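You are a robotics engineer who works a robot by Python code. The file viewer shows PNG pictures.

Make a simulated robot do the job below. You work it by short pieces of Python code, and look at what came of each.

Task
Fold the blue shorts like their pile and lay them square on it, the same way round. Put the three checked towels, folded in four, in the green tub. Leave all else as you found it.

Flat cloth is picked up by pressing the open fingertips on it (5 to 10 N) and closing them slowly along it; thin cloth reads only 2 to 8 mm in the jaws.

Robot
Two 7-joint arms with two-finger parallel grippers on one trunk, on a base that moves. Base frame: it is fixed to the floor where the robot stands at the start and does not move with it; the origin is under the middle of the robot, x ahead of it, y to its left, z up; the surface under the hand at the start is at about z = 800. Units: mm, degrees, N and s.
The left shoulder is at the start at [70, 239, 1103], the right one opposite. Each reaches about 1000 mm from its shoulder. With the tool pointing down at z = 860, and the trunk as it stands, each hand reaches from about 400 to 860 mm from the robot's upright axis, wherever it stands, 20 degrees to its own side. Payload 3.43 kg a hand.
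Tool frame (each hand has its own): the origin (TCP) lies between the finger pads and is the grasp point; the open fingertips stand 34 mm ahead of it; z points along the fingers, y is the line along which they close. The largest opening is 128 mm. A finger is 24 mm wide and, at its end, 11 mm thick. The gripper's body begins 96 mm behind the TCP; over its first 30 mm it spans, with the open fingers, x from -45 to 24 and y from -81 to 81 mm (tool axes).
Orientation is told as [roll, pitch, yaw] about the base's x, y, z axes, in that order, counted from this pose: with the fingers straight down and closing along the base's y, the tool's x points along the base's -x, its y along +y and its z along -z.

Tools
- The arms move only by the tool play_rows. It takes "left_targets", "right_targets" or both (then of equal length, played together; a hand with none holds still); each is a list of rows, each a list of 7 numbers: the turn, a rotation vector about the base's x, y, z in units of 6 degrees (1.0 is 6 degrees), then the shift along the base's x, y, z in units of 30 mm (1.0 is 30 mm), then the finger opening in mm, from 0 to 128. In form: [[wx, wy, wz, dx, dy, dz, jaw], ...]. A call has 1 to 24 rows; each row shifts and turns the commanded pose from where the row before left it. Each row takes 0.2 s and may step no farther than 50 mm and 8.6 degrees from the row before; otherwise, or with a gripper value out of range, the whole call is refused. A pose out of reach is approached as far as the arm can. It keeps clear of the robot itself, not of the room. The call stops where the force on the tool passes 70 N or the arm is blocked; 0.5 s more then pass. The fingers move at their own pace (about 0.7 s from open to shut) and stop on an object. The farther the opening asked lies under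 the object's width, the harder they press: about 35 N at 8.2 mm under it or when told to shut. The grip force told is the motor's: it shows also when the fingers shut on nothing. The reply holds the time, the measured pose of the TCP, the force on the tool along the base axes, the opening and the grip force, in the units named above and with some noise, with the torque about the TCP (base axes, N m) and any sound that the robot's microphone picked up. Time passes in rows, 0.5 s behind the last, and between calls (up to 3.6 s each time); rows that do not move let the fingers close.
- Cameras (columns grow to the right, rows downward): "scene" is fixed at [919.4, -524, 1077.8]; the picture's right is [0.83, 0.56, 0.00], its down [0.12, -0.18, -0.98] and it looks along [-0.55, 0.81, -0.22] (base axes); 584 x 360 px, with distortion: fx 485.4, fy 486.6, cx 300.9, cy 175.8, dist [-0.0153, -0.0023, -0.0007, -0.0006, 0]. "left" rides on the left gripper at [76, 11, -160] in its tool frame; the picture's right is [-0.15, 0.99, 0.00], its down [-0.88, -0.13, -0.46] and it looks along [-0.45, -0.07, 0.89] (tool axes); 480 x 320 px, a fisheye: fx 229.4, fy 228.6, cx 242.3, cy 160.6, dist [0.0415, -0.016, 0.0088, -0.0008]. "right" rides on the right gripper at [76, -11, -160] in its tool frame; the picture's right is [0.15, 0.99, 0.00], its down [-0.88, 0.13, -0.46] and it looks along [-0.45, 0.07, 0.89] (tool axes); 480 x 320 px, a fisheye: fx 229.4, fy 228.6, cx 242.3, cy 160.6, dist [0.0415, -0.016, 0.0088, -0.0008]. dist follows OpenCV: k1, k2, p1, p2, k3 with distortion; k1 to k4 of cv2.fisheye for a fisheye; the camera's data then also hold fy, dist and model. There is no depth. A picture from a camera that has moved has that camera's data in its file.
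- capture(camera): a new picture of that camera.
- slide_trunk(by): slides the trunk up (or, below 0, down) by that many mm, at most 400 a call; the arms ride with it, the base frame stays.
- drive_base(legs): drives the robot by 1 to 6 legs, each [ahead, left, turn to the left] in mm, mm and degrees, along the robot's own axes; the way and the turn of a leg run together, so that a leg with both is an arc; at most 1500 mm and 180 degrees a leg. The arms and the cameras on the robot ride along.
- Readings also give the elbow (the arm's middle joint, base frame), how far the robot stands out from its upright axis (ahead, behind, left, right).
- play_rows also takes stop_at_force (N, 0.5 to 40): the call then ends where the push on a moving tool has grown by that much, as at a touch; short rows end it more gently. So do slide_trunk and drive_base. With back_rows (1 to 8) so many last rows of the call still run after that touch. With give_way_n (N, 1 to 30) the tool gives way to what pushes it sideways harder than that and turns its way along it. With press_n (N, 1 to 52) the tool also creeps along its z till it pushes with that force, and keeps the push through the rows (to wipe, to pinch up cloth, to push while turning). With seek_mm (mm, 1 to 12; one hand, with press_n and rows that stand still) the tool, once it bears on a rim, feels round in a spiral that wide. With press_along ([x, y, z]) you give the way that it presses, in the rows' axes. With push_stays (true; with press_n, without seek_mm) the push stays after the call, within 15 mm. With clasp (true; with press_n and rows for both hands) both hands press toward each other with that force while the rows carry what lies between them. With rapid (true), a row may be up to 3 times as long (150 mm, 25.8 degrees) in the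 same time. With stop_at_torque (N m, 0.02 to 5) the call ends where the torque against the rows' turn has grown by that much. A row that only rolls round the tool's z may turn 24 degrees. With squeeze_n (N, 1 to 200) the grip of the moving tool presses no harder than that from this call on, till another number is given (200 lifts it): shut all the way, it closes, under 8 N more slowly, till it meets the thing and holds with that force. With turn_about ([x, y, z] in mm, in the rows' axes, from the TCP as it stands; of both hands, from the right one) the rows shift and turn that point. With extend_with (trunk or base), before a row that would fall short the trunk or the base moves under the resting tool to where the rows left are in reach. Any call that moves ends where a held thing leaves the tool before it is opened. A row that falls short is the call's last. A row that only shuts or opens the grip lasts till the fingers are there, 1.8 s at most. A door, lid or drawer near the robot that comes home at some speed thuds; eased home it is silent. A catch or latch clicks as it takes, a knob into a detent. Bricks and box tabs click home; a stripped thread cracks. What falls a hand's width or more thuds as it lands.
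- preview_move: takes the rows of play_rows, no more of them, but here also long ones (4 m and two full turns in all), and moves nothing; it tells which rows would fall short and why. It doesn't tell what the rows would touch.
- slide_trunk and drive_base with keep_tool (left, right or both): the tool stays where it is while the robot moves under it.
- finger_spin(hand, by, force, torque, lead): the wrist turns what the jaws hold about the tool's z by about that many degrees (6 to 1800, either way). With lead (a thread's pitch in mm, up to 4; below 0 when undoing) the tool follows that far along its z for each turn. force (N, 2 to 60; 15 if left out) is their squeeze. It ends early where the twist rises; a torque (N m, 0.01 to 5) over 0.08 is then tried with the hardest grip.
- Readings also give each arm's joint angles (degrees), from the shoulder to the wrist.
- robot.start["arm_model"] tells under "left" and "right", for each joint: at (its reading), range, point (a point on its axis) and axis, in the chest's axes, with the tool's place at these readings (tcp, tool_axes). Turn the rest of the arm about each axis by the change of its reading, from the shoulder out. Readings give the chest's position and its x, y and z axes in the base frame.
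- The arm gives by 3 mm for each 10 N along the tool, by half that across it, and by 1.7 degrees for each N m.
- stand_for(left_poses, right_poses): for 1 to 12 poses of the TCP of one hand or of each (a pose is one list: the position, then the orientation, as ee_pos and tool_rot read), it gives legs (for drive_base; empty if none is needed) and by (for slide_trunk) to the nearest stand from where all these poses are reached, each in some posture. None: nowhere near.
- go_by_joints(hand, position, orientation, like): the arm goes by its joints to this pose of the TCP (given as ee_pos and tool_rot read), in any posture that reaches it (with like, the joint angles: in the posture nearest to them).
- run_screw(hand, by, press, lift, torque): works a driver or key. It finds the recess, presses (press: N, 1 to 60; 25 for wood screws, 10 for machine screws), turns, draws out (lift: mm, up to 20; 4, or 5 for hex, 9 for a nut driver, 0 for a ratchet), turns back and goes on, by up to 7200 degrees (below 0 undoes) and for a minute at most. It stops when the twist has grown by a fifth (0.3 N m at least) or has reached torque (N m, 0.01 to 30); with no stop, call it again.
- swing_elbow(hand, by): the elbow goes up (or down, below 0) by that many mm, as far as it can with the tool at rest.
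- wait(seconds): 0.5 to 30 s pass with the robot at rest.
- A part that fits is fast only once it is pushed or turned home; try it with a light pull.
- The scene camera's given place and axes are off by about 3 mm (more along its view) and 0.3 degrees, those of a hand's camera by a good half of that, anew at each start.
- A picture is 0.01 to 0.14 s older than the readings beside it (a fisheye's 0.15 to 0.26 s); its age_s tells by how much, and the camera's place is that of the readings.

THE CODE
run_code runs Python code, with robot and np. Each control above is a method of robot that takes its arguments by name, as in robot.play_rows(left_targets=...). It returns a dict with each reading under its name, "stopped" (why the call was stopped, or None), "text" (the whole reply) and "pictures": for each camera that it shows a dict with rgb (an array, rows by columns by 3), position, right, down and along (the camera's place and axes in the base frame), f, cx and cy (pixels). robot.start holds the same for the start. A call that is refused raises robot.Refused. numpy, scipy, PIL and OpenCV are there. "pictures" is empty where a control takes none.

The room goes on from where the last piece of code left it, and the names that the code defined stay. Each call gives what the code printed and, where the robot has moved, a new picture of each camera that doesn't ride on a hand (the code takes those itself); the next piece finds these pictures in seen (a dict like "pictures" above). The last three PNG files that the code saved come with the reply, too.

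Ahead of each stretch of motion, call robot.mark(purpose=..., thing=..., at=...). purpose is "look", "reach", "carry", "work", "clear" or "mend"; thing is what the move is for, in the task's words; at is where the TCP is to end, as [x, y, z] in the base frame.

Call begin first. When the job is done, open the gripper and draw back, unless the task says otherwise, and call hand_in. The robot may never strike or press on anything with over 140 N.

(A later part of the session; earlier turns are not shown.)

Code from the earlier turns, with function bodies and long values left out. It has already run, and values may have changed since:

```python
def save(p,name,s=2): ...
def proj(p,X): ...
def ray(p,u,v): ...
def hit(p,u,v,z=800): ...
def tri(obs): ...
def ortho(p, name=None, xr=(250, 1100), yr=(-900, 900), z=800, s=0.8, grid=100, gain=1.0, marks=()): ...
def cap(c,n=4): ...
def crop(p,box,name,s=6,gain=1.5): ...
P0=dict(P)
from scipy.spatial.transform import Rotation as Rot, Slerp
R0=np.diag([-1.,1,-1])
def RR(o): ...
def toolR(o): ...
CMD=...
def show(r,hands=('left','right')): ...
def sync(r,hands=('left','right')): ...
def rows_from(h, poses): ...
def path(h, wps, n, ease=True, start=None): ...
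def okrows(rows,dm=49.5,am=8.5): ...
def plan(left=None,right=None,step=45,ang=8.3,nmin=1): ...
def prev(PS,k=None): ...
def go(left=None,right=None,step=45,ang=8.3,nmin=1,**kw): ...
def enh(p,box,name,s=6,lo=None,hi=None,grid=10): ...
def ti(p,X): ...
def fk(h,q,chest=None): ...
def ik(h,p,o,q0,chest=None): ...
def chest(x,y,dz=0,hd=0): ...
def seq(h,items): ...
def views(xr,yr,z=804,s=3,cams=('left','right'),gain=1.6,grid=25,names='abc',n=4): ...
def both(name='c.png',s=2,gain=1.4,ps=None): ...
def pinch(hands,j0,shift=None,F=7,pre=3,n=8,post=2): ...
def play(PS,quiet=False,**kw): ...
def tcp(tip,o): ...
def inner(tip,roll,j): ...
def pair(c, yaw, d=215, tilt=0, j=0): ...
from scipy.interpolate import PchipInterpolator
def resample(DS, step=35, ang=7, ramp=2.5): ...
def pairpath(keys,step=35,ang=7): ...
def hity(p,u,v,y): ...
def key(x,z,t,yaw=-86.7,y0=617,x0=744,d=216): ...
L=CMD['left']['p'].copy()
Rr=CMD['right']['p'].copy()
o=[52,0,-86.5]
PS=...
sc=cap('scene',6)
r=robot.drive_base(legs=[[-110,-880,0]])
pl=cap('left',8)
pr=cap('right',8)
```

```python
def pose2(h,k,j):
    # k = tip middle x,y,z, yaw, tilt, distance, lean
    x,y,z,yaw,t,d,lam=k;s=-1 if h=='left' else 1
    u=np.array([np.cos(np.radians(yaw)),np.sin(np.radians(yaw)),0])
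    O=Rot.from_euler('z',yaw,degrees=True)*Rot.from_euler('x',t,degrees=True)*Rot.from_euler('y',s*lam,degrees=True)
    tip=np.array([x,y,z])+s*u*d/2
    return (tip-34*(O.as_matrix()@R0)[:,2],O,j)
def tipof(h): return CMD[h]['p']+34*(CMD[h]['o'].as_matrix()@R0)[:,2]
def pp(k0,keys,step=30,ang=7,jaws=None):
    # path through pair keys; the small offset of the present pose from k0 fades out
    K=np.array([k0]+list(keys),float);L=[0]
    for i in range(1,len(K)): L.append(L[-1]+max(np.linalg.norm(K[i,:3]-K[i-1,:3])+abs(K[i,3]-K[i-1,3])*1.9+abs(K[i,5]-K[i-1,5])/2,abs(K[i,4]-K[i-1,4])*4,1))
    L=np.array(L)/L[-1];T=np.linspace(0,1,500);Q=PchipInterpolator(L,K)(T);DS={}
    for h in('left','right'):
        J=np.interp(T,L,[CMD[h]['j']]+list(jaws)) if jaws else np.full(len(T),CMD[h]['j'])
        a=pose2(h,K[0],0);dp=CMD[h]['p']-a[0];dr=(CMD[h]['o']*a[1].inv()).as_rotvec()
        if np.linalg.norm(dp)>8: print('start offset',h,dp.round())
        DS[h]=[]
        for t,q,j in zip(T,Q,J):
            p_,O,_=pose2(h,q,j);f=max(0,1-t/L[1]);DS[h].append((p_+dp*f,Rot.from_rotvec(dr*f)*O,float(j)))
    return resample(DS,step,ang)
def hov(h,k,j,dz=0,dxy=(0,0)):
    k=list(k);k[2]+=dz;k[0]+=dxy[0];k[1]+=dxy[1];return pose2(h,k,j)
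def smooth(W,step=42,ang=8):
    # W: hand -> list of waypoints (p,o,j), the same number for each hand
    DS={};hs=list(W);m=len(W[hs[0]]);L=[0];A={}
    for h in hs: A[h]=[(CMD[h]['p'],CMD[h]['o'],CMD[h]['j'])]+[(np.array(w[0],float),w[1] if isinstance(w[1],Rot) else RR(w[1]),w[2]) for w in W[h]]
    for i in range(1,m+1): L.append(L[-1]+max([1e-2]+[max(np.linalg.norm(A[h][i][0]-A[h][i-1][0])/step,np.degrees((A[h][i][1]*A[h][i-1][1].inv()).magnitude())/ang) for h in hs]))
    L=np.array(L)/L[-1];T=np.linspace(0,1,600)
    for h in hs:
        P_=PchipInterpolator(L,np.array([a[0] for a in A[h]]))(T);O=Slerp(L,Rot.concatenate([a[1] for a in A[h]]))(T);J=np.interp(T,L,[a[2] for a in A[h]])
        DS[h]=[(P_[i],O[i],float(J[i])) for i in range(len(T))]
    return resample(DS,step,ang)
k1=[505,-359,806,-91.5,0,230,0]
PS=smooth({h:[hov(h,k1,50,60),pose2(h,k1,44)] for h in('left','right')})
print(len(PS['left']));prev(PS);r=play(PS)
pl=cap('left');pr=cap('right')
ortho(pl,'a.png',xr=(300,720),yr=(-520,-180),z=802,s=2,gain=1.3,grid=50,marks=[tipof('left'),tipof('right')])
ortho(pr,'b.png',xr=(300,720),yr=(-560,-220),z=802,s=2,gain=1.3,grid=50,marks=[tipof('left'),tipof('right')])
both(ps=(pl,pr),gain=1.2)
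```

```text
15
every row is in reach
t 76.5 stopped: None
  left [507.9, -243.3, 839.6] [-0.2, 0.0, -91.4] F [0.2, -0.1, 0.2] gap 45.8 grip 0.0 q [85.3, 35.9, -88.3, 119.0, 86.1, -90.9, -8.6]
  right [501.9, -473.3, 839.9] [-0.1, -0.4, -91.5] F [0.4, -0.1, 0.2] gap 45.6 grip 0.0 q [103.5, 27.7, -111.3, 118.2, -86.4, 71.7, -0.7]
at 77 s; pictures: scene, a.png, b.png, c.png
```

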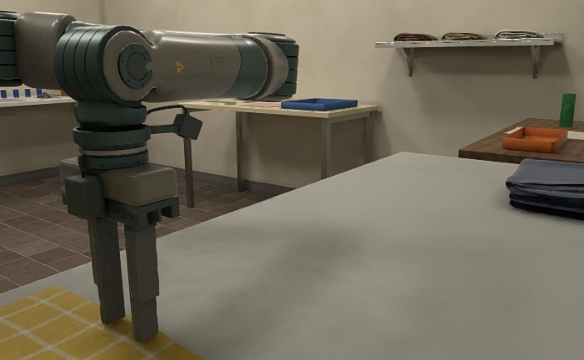

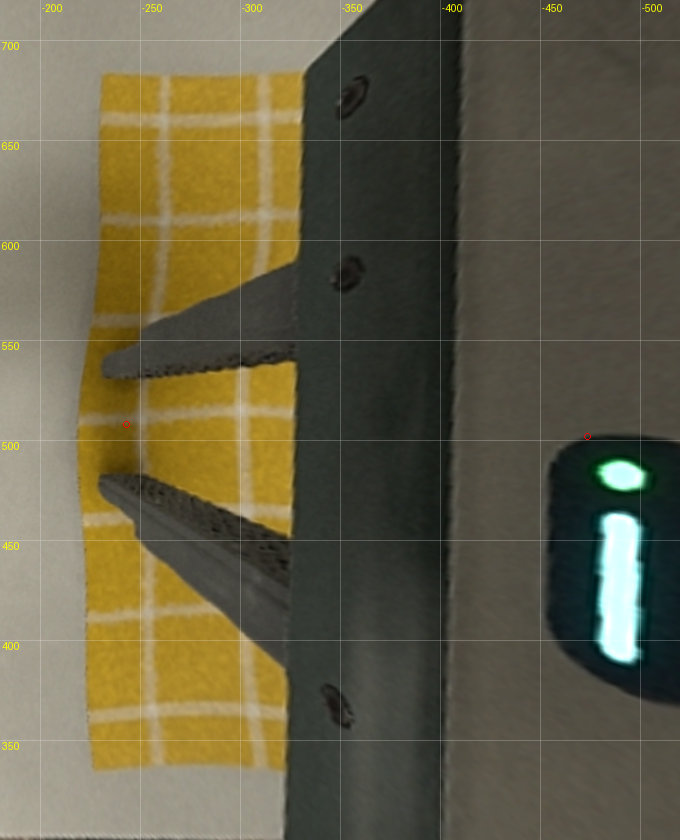

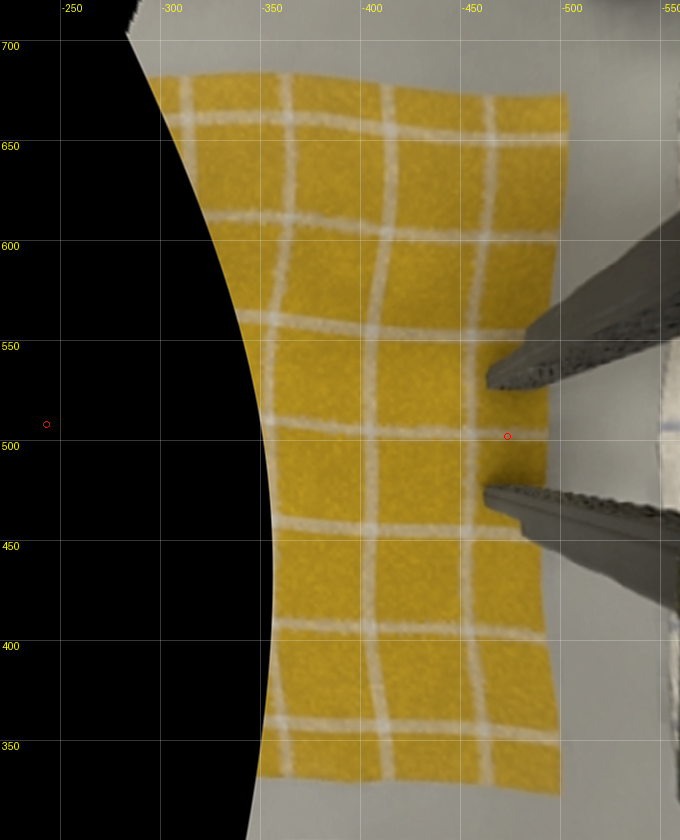

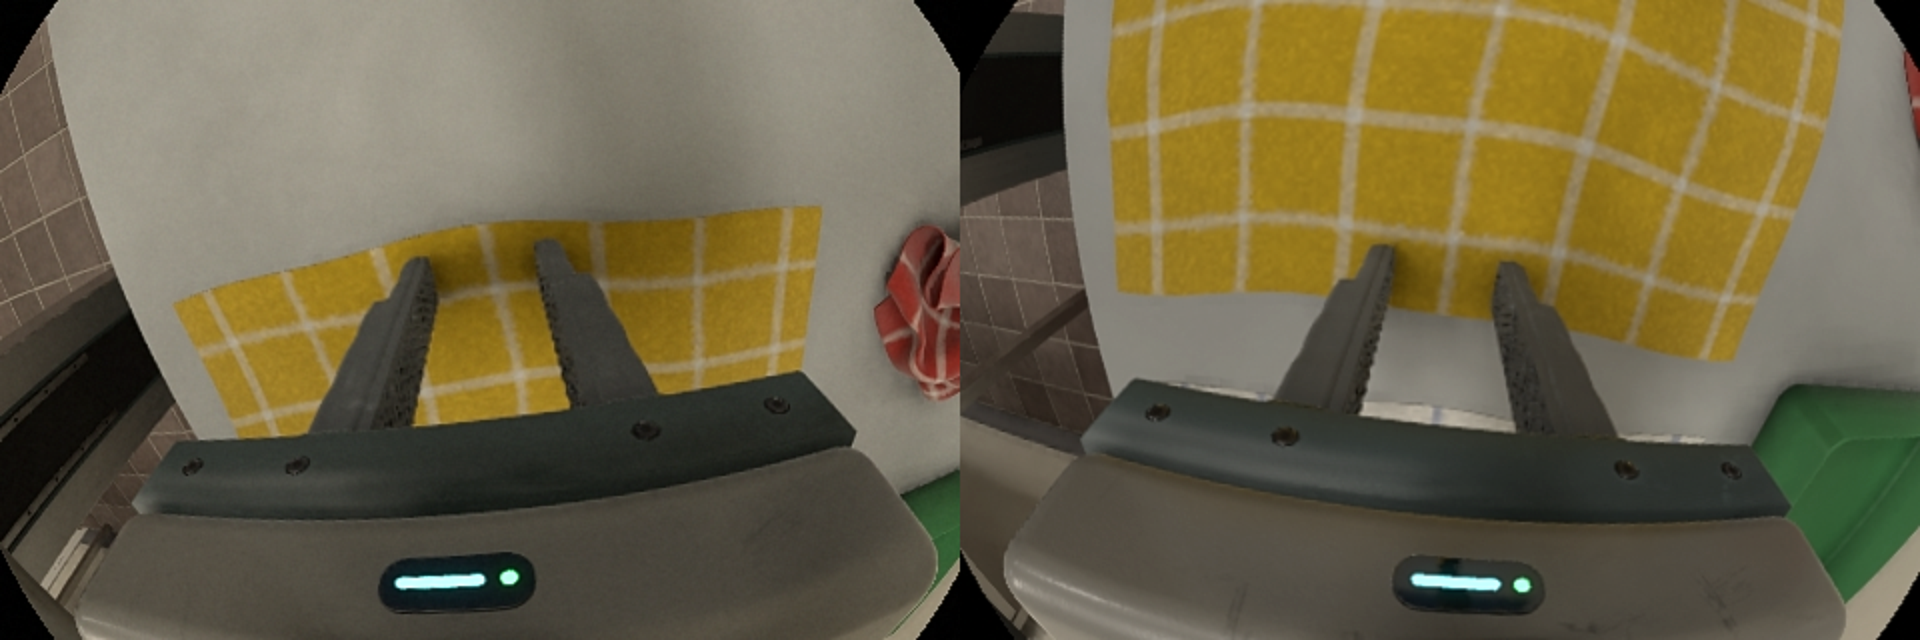

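```python
def pinch(hands,j0,shift=None,F=7,pre=4,n=7,post=1,fix=None):
    A={}
    for h in hands:
        s=np.zeros(3) if not shift or h not in shift else np.array(shift[h],float)
        fx=np.zeros(3) if not fix or h not in fix else np.array(fix[h],float)
        jj=j0[h] if isinstance(j0,dict) else j0
        rows=[[0,0,0,*(fx/30).tolist(),jj]]+[[0,0,0,0,0,0,jj]]*(pre-1)
        for i in range(n): rows.append([0,0,0,*(s/n/30).tolist(),float(jj*(1-(i+1)/n))])
        rows+= [[0,0,0,0,0,0,0]]*post
        A[h+'_targets']=rows;CMD[h]['j']=0.
    r=robot.play_rows(**A,press_n=F);sync(r);show(r,hands);return r
r=pinch(('left','right'),44,fix={'left':[1,0,-2],'right':[-3.5,0,-2]},pre=5)
both(gain=1.2)
```

```text
t 80.7 stopped: None
  left [508.5, -243.5, 835.5] [-0.1, -0.1, -91.7] F [-0.1, -0.5, 6.7] gap 2.2 grip 35.1 q [84.8, 36.0, -88.4, 118.8, 85.5, -90.6, -9.1]
  right [498.5, -473.3, 835.6] [0.1, -0.2, -91.4] F [0.7, 0.6, 6.3] gap 2.2 grip 35.0 q [103.0, 27.8, -111.4, 118.8, -87.3, 71.4, -0.1]
at 81 s; pictures: scene, c.png
```

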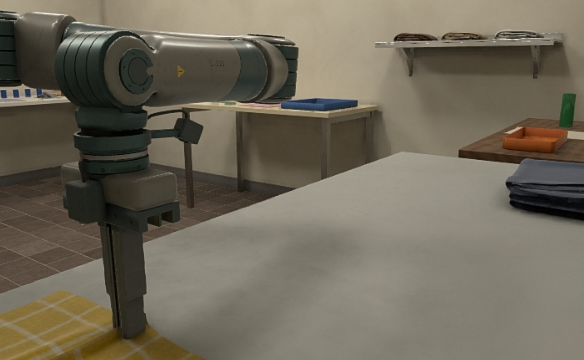

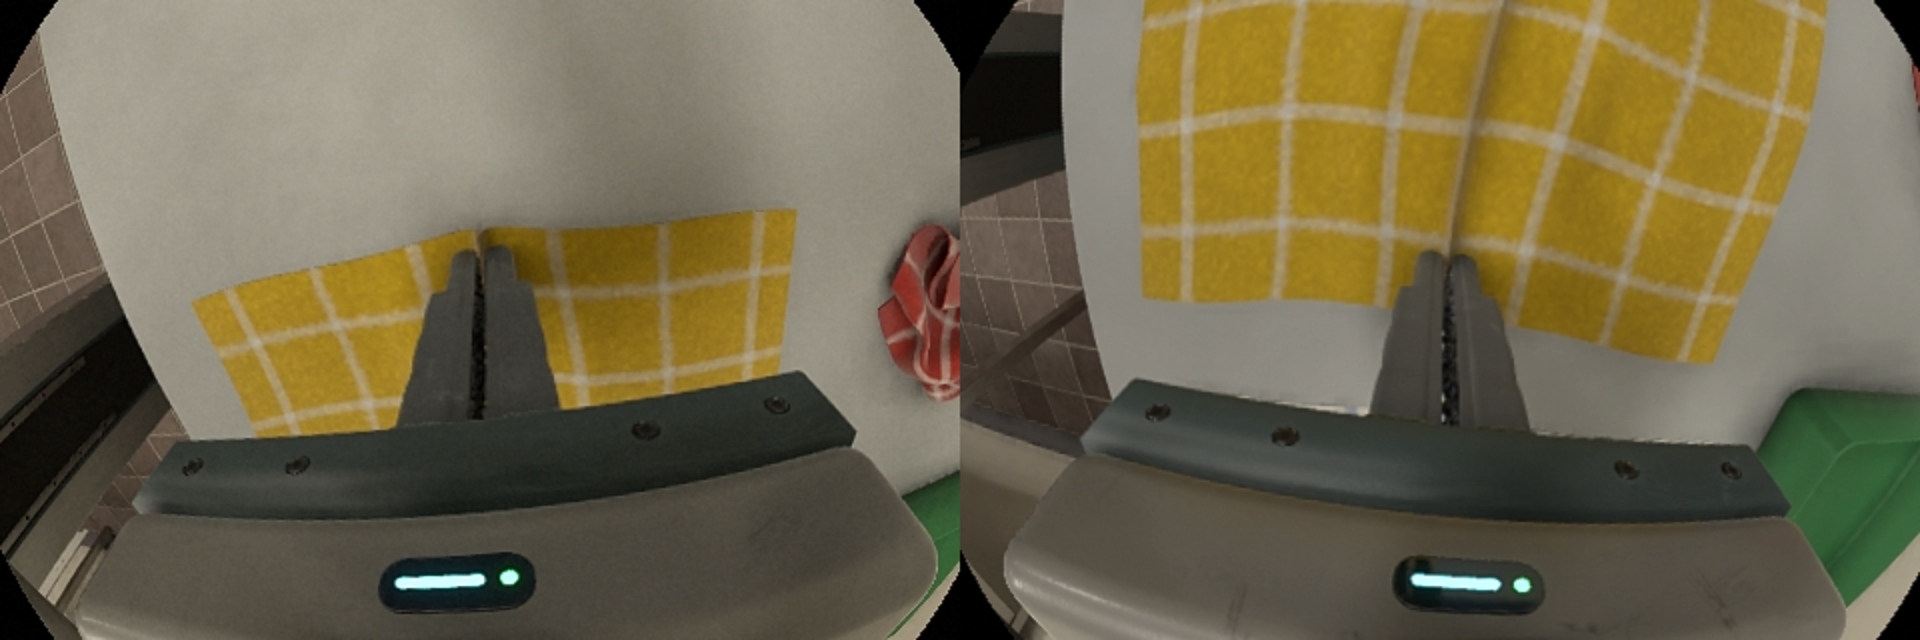

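```python
def know():
    a,b=tipof('left'),tipof('right');yaw=np.degrees(np.arctan2(*(b-a)[[1,0]]))
    return [*((a+b)/2),yaw,0,np.linalg.norm(b-a),0]
def laydown1(y,xe=575,d=230,k0=None):
    k0=k0 or know()
    return pp(k0,[[k0[0]-25,(k0[1]+y)/2,900,-90,-6,d,0],[xe-180,y,972,-90,-18,d,0],[xe-160,y,945,-90,-22,d,0],[xe-80,y,880,-90,-29,d,0],[xe,y,811,-90,-33,d,0]],step=24,ang=6)
robot.mark(purpose='work',thing='yellow towel: fold in half',at=[593,-358,840])
PS=laydown1(-355);print(len(PS['left']));prev(PS)
r=play(PS)
both(gain=1.2);save(cap('scene'),'b.png',2)
```

```text
21
every row is in reach
t 85.5 stopped: None
  left [593.9, -239.3, 836.4] [-33.0, 0.4, -89.9] F [-0.9, -2.1, 0.6] gap 2.2 grip 34.6 q [86.4, 22.0, -94.2, 71.1, 113.5, -105.1, -38.6]
  right [593.4, -470.1, 836.2] [-32.9, 0.1, -90.4] F [1.0, 1.6, 0.4] gap 2.2 grip 35.0 q [92.4, 16.5, -106.1, 69.2, -56.8, 97.1, -39.5]
at 85 s; pictures: scene, c.png, b.png
```

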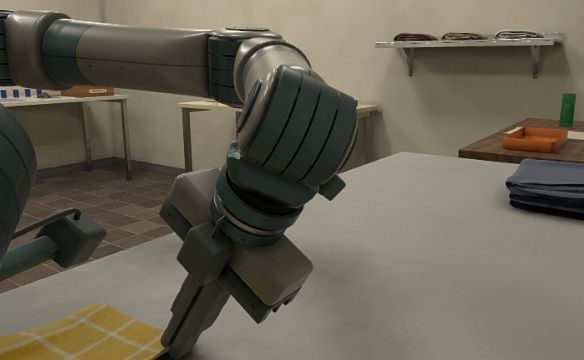

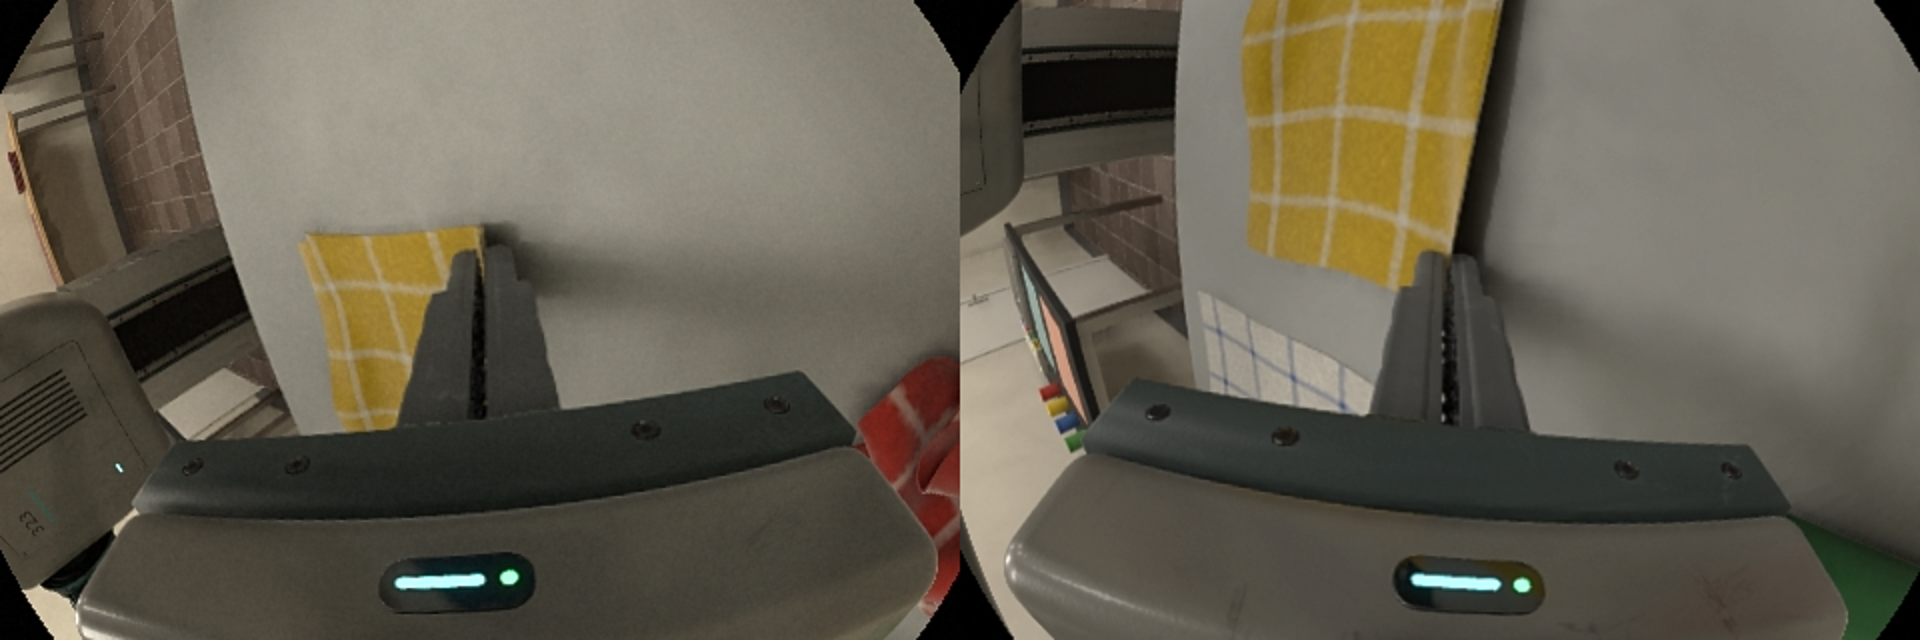

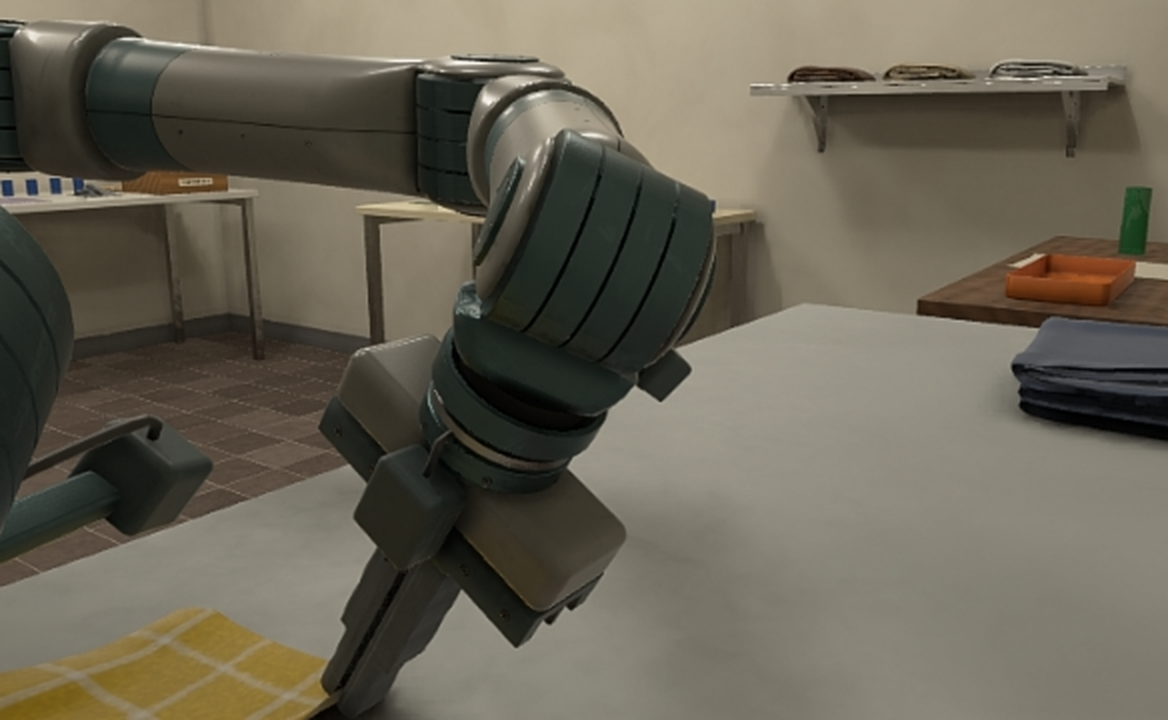

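```python
def release(j=22,back=32,hands=('left','right')):
    # waypoints: the lower finger stays while the jaws open, then the hand slides off the fold
    W={}
    for h in hands:
        T=CMD[h]['o'].as_matrix()@R0;ax=T[:,1]*np.sign(T[2,1]);z=T[:,2];hz=-np.array([z[0],z[1],0]);hz/=np.linalg.norm(hz)
        p1=CMD[h]['p']+ax*(j-4)/2*0.8
        W[h]=[(p1,CMD[h]['o'],j),(p1+hz*back+[0,0,back*0.55],CMD[h]['o'],j+4)]
    return W
robot.mark(purpose='clear',thing='yellow towel',at=[620,-355,870])
W=release()
r=play(plan(left=W['left'][:1],right=W['right'][:1],nmin=2),quiet=True)
robot.mark(purpose='reach',thing='yellow towel, both ends of the second fold line',at=[508,-356,840])
k2=[508,-356,806,0,0,134,7]
W={'left':[W['left'][1],([560,-260,905],[-12,0,-60],40),hov('left',k2,48,75)],'right':[W['right'][1],([625,-450,905],[-12,0,-60],40),hov('right',k2,48,75)]}
PS=smooth(W);print(len(PS['left']));prev(PS)
```

```text
15
every row is in reach
at 87 s; pictures: scene
```

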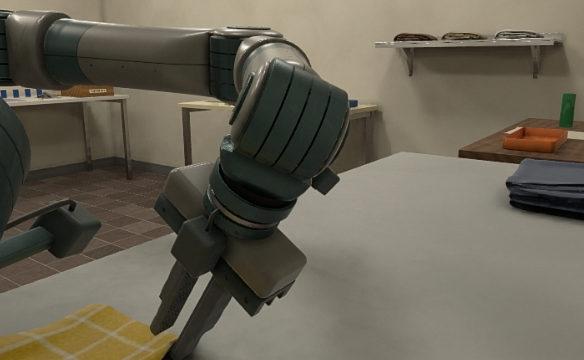

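```python
def handpts(h,p,O):
    T=O.as_matrix()@R0;cy=11 if h=='left' else -11
    pts=[(0,0,20,16),(0,0,-30,22),(0,0,-70,25),(76,cy,-160,26),(45,0,-172,14),(0,0,-165,45),(0,0,-202,55),(-28,0,-125,26)]+[(0,y,-115,30) for y in(-58,-25,25,58)]
    a=np.array(pts,float);return p+a[:,:3]@T.T,a[:,3]
def clear(PS):
    n=len(next(iter(PS.values())));out=[]
    for i in range(n):
        A={h:handpts(h,*(PS[h][i][:2] if h in PS else (CMD[h]['p'],CMD[h]['o']))) for h in('left','right')}
        D=np.linalg.norm(A['left'][0][:,None]-A['right'][0][None],axis=2)-A['left'][1][:,None]-A['right'][1][None]
        out.append(int(D.min()))
    print('hand clearance',out)
km=[560,-356,890,-50,-8,195,6]
W={h:[W[h][0],pose2(h,km,40),hov(h,k2,48,70)] for h in('left','right')}
PS=smooth(W);clear(PS);prev(PS);r=play(PS)
pl=cap('left');pr=cap('right')
ortho(pl,'a.png',xr=(380,660),yr=(-540,-180),z=804,s=3,gain=1.3,grid=25,marks=[tipof('left'),tipof('right')])
ortho(pr,'b.png',xr=(380,660),yr=(-540,-180),z=804,s=3,gain=1.3,grid=25,marks=[tipof('left'),tipof('right')])
both(ps=(pl,pr),gain=1.2)
```

```text
hand clearance [79, 81, 82, 81, 80, 80, 82, 82, 78, 72, 63, 54, 44, 36, 32]
every row is in reach
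t 90.2 stopped: None
  left [436.6, -355.6, 909.5] [-0.1, -7.2, 0.1] F [-0.1, 0.5, -0.3] gap 47.4 grip 0.1 q [107.4, 18.6, -101.1, 128.2, 92.6, -77.9, 108.3]
  right [578.7, -355.8, 909.0] [0.0, 7.2, -0.1] F [0.6, 0.0, 0.0] gap 46.7 grip 0.1 q [97.9, 11.9, -95.1, 88.2, -75.5, 88.6, -104.3]
at 90 s; pictures: scene, a.png, b.png, c.png
```

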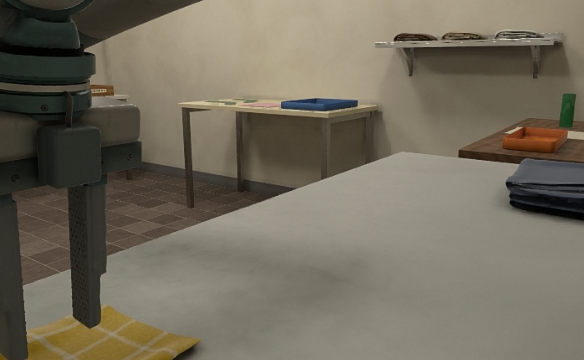

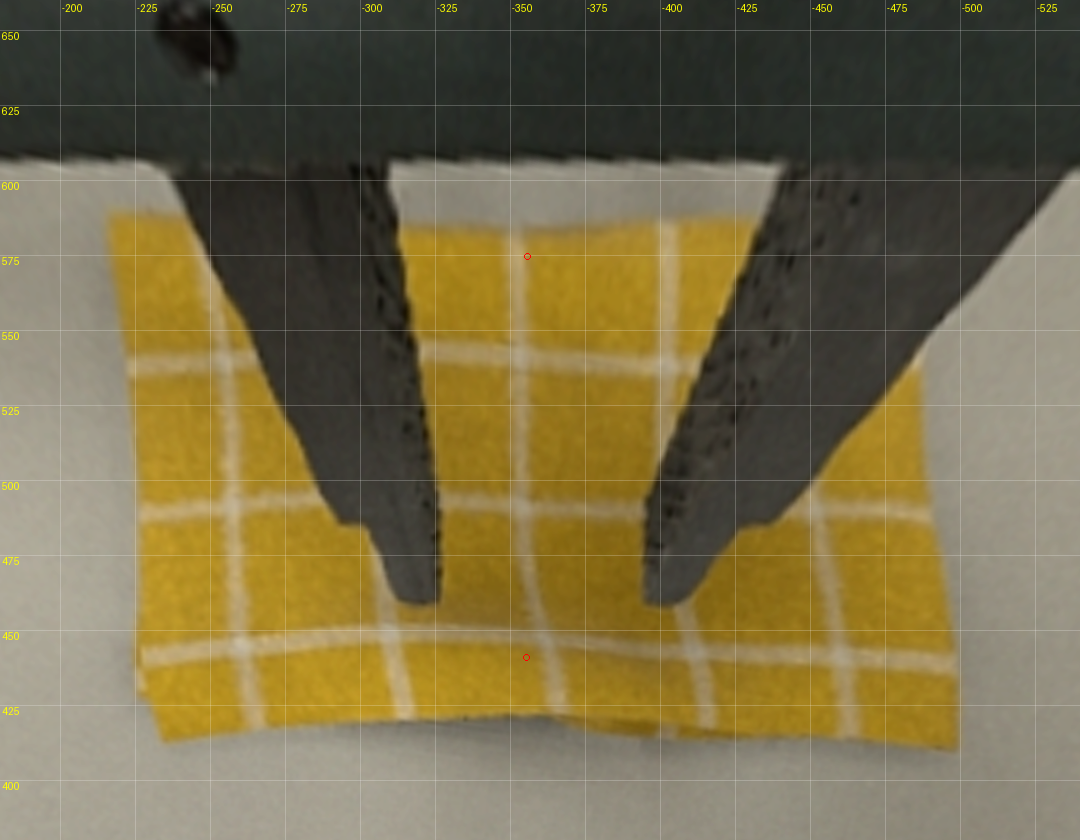

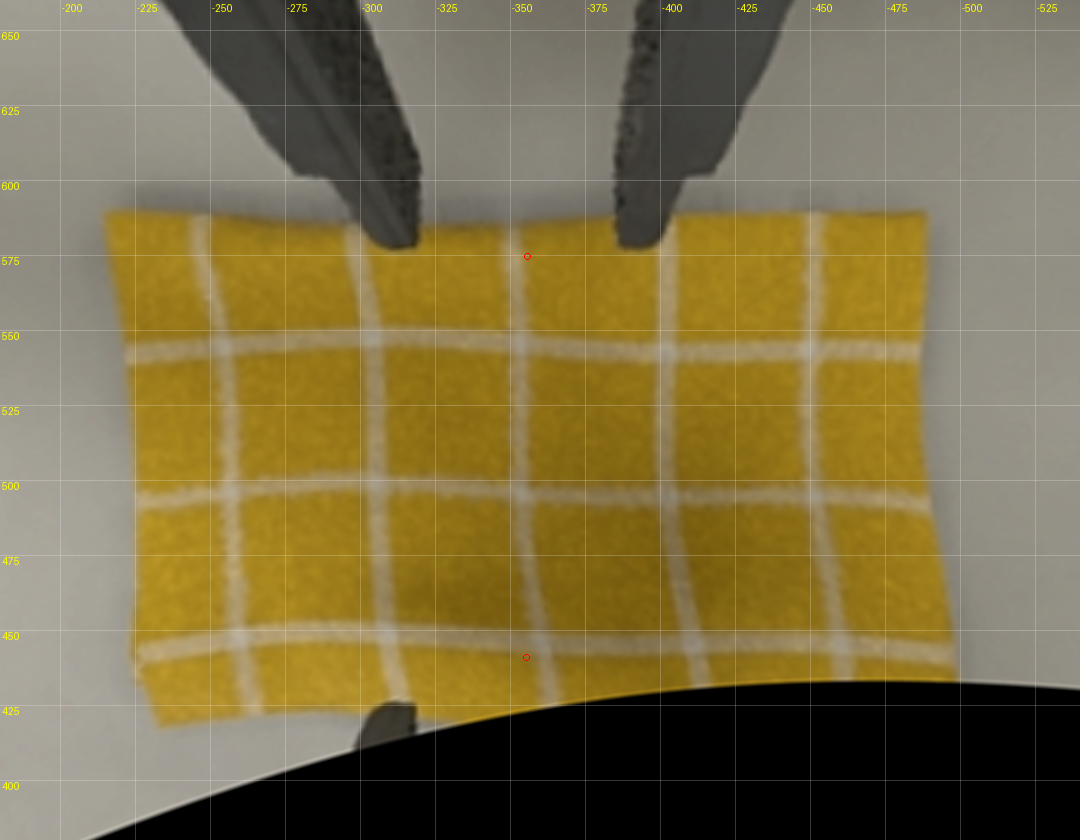

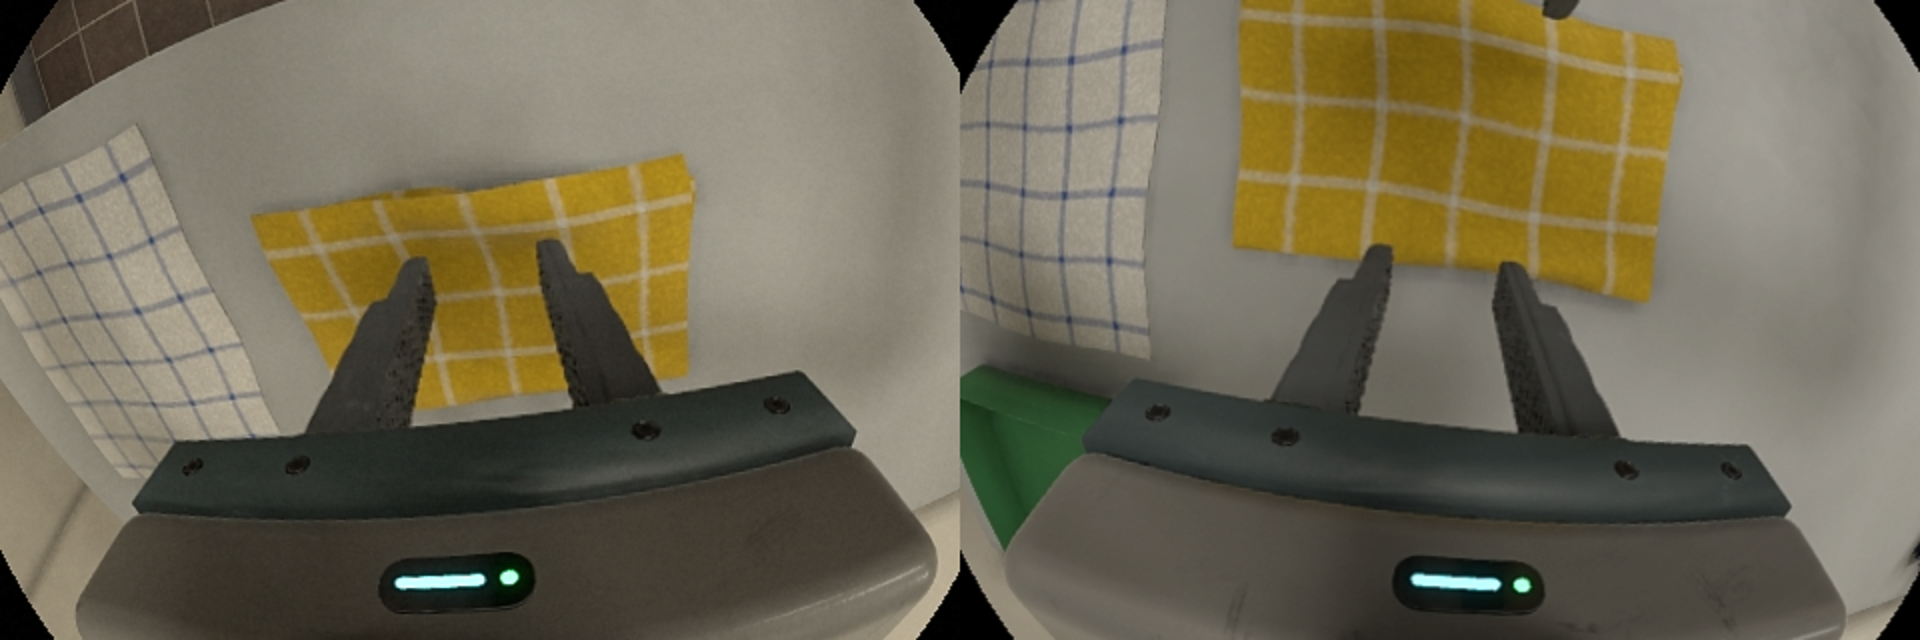

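```python
k2=[506,-356.5,808,4,0,122,8.5]
PS=smooth({h:[pose2(h,k2,48)] for h in('left','right')},step=30);clear(PS);r=play(PS)
r=pinch(('left','right'),48,F=8,pre=5,n=8,fix={'left':[0,0,-2],'right':[0,0,-2]})
both(gain=1.2);save(cap('scene'),'b.png',2)
```

```text
hand clearance [33, 32, 31, 31]
t 91.6 stopped: None
  left [440.1, -361.6, 841.5] [0.2, -8.4, 3.7] F [0.4, 0.5, 0.5] gap 47.4 grip 0.0 q [101.6, 15.8, -107.1, 127.7, 82.5, -76.1, 115.9]
  right [571.3, -352.0, 841.4] [0.1, 8.3, 4.2] F [1.2, 0.1, 0.5] gap 46.7 grip 0.1 q [92.4, 11.2, -97.5, 88.4, -79.8, 85.4, -107.9]
t 96.8 stopped: None
  left [440.4, -361.6, 837.9] [0.0, -8.6, 3.7] F [0.0, 1.7, 7.9] gap 9.8 grip 30.2 q [101.1, 15.9, -107.3, 127.6, 81.6, -76.1, 115.9]
  right [571.0, -351.9, 837.2] [0.1, 8.1, 4.1] F [0.5, -0.4, 7.3] gap 3.5 grip 35.0 q [91.9, 11.1, -97.6, 88.2, -80.3, 85.1, -107.8]
at 97 s; pictures: scene, c.png, b.png
```

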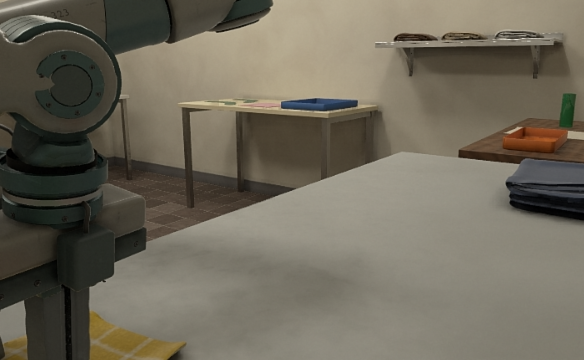

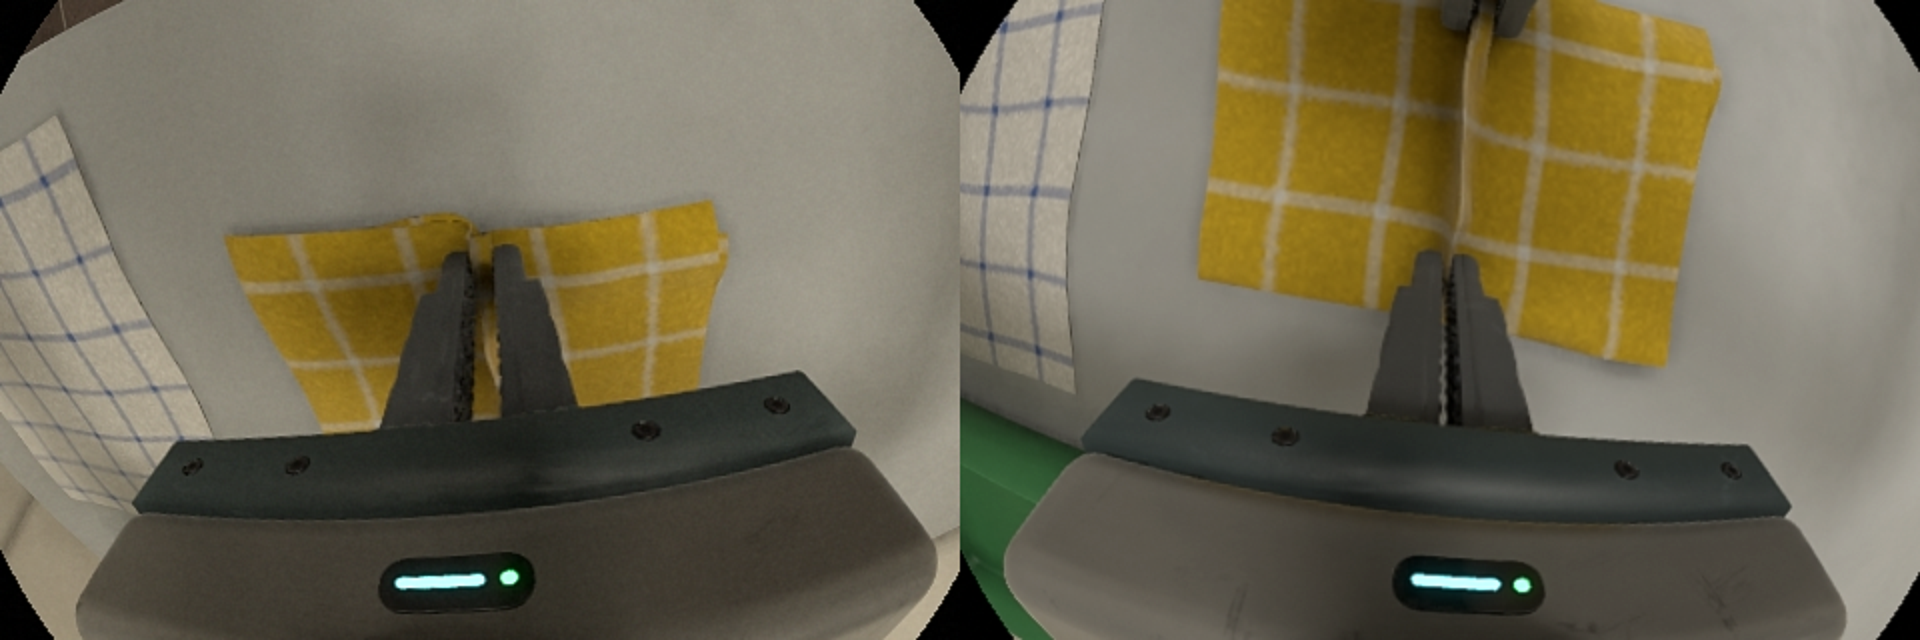

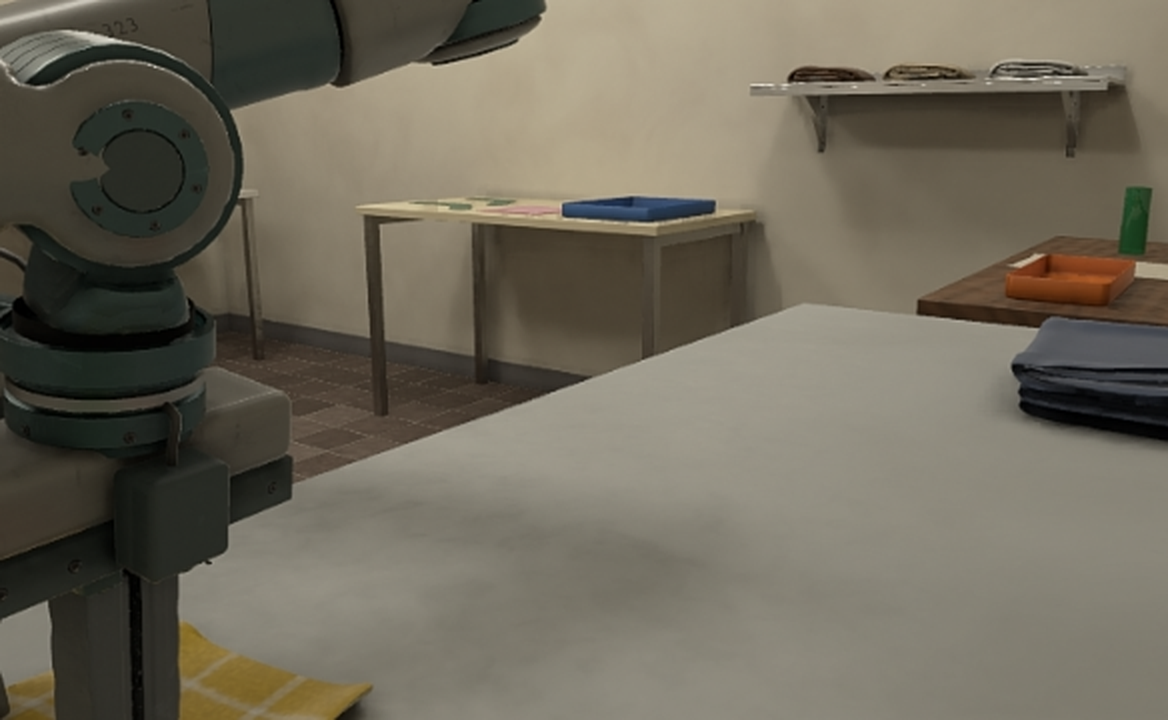

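```python
robot.mark(purpose='carry',thing='yellow towel, folded in four, into the green tub',at=[785,-670,845])
k0=know();k0[6]=8.5;d2=k0[5]
PS=pp(k0,[[515,-360,905,-2,0,d2,8.5],[600,-450,1000,-90,30,d2,8.5]],step=28,ang=7);clear(PS);prev(PS);r=play(PS)
both('a.png',gain=1.2);save(cap('scene'),'b.png',2)
if not r['stopped'] and min(r['left_finger_gap'],r['right_finger_gap'])>1.5:
    r=robot.drive_base(legs=[[40,-185,0]]);sync(r);show(r);print(r['robot x, y, heading'])
both(gain=1.2)
```

```text
hand clearance [29, 29, 29, 30, 30, 30, 30, 30, 30, 30, 30, 30, 30, 30, 30, 30, 30, 30, 30]
every row is in reach
t 101.2 stopped: None
  left [583.7, -385.3, 1025.6] [30.4, -7.3, -94.0] F [-0.1, 0.4, -0.2] gap 8.2 grip 24.7 q [111.9, 21.3, -95.1, 116.4, 78.4, -77.9, 6.0]
  right [582.9, -516.9, 1026.1] [30.1, 7.6, -85.5] F [0.6, 1.5, -0.3] gap 3.4 grip 34.4 q [111.9, 42.2, -95.2, 124.8, -100.1, 76.1, -6.7]
t 104.7 stopped: None
  left [624.2, -572.9, 1025.7] [30.4, -7.2, -94.1] F [-0.2, 0.9, 0.2] gap 8.2 grip 24.2 q [111.9, 21.3, -95.1, 116.3, 78.5, -77.9, 5.8]
  right [623.2, -704.2, 1026.4] [30.0, 7.6, -85.6] F [0.9, 1.2, -0.7] gap 3.4 grip 34.9 q [111.9, 42.1, -95.2, 124.8, -100.0, 76.2, -6.6]
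[35.7, -565.9, 0.2]
at 107 s; pictures: scene, a.png, b.png, c.png
```

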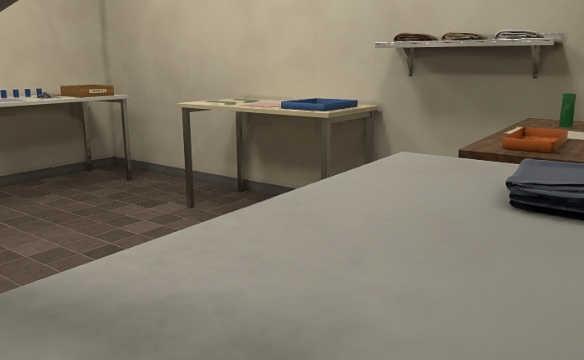

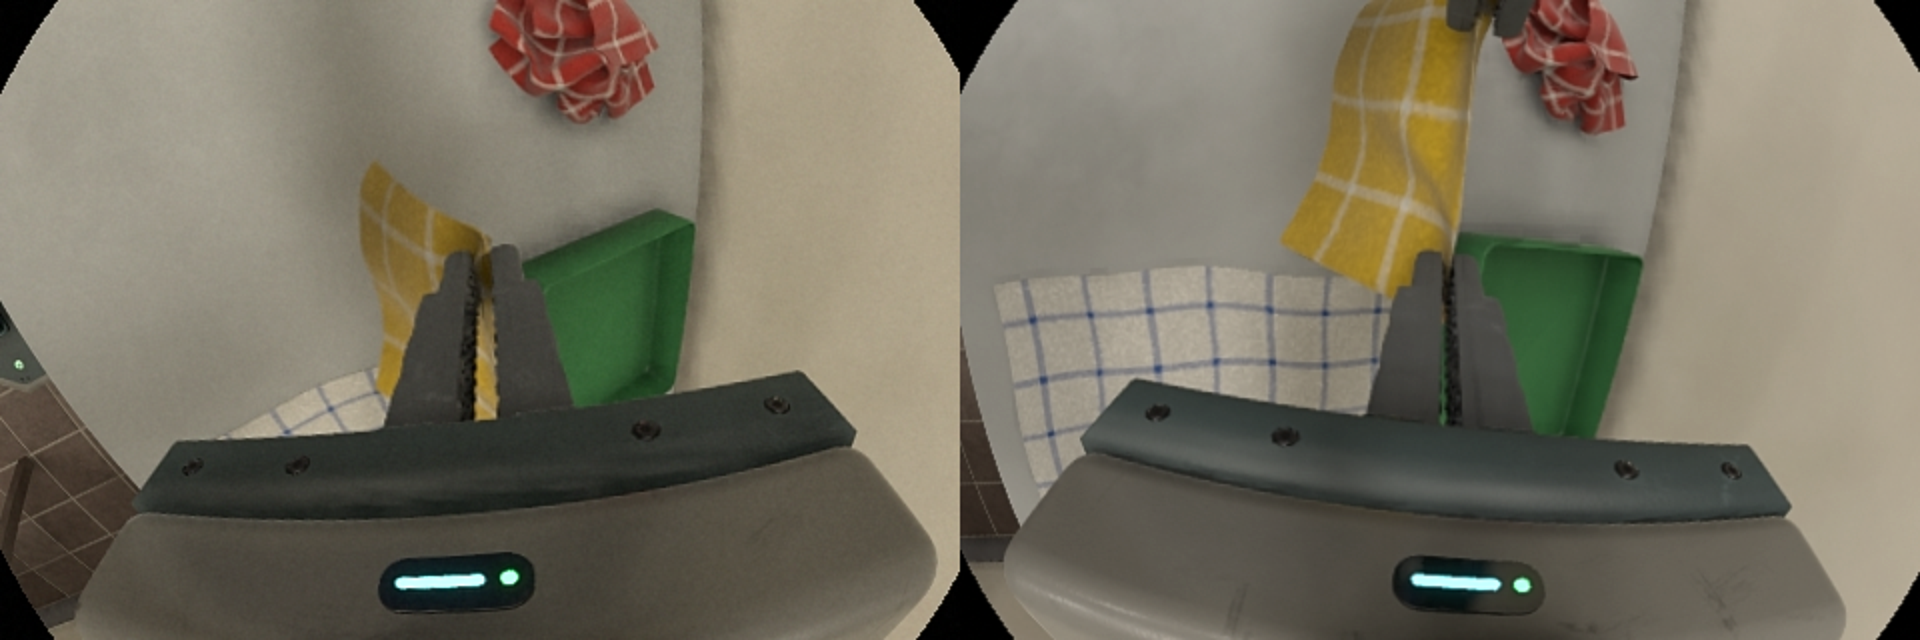

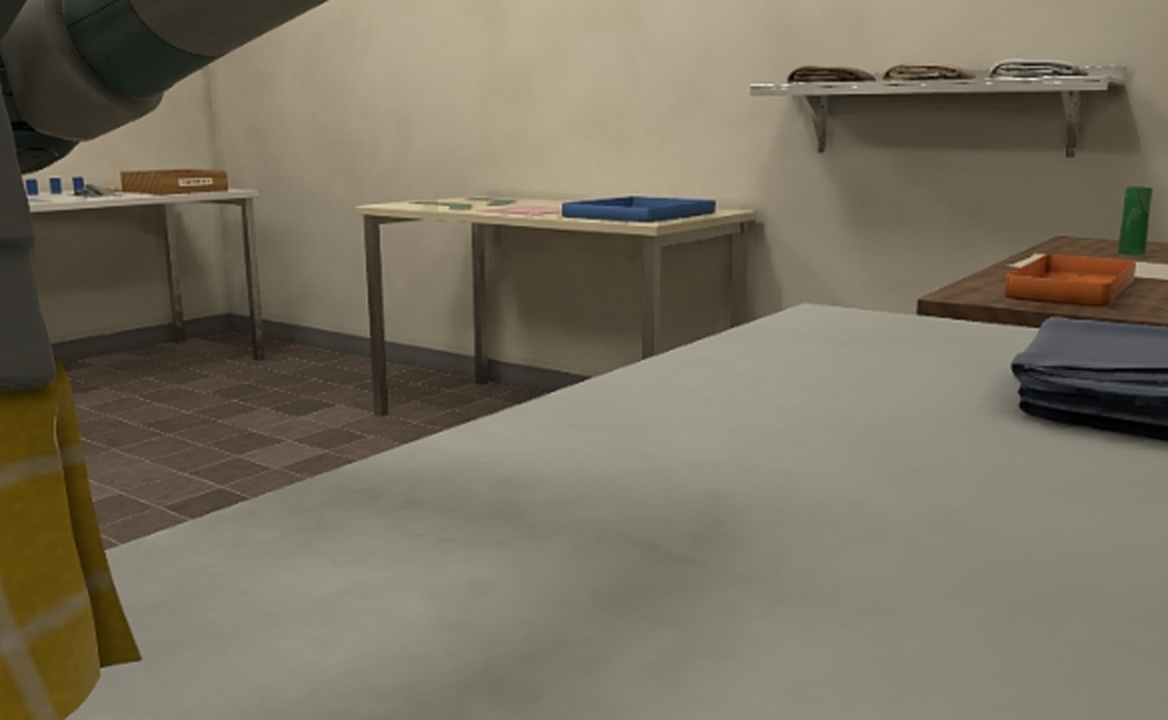

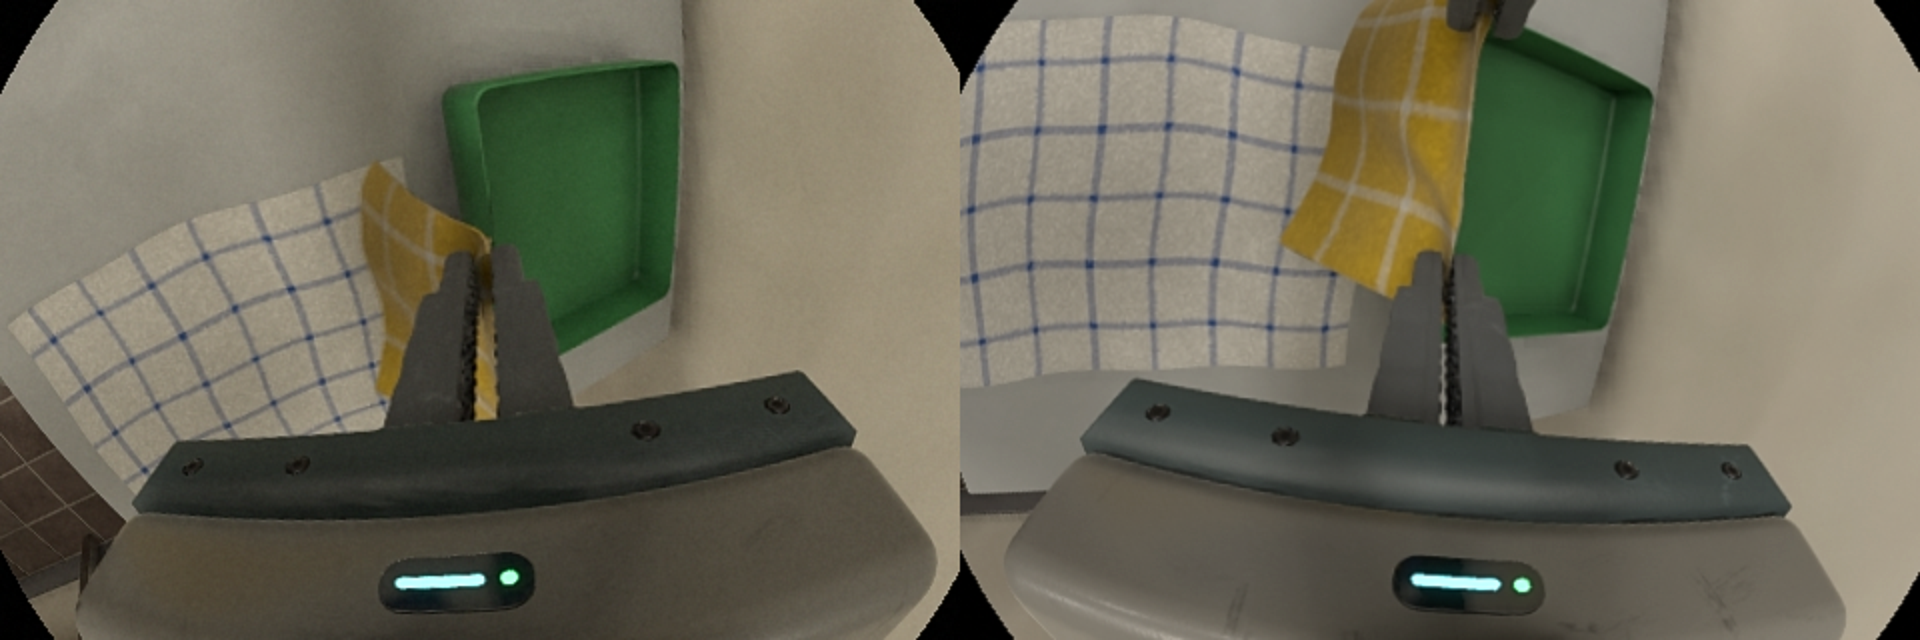

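```python
pl=cap('left',8);pr=cap('right',8)
for p in(pl,pr): print(p['position'],proj(p,P0['scene']['position']))
ortho(pl,'a.png',xr=(660,1060),yr=(-860,-460),z=858,s=2.4,gain=1.4,grid=25)
ortho(pl,'b.png',xr=(660,1060),yr=(-860,-460),z=803,s=2.4,gain=1.4,grid=25)
ortho(pr,'c.png',xr=(660,1060),yr=(-860,-460),z=858,s=2.4,gain=1.4,grid=25)
sc=cap('scene')
```

```text
[ 560.  -475.  1158.2] (np.float64(443.2143484690922), np.float64(56.150141640273546), np.True_)
[ 530.1 -653.1 1168.3] (np.float64(442.95625316747805), np.float64(48.41755872207119), np.True_)
at 107 s; pictures: a.png, b.png, c.png
```

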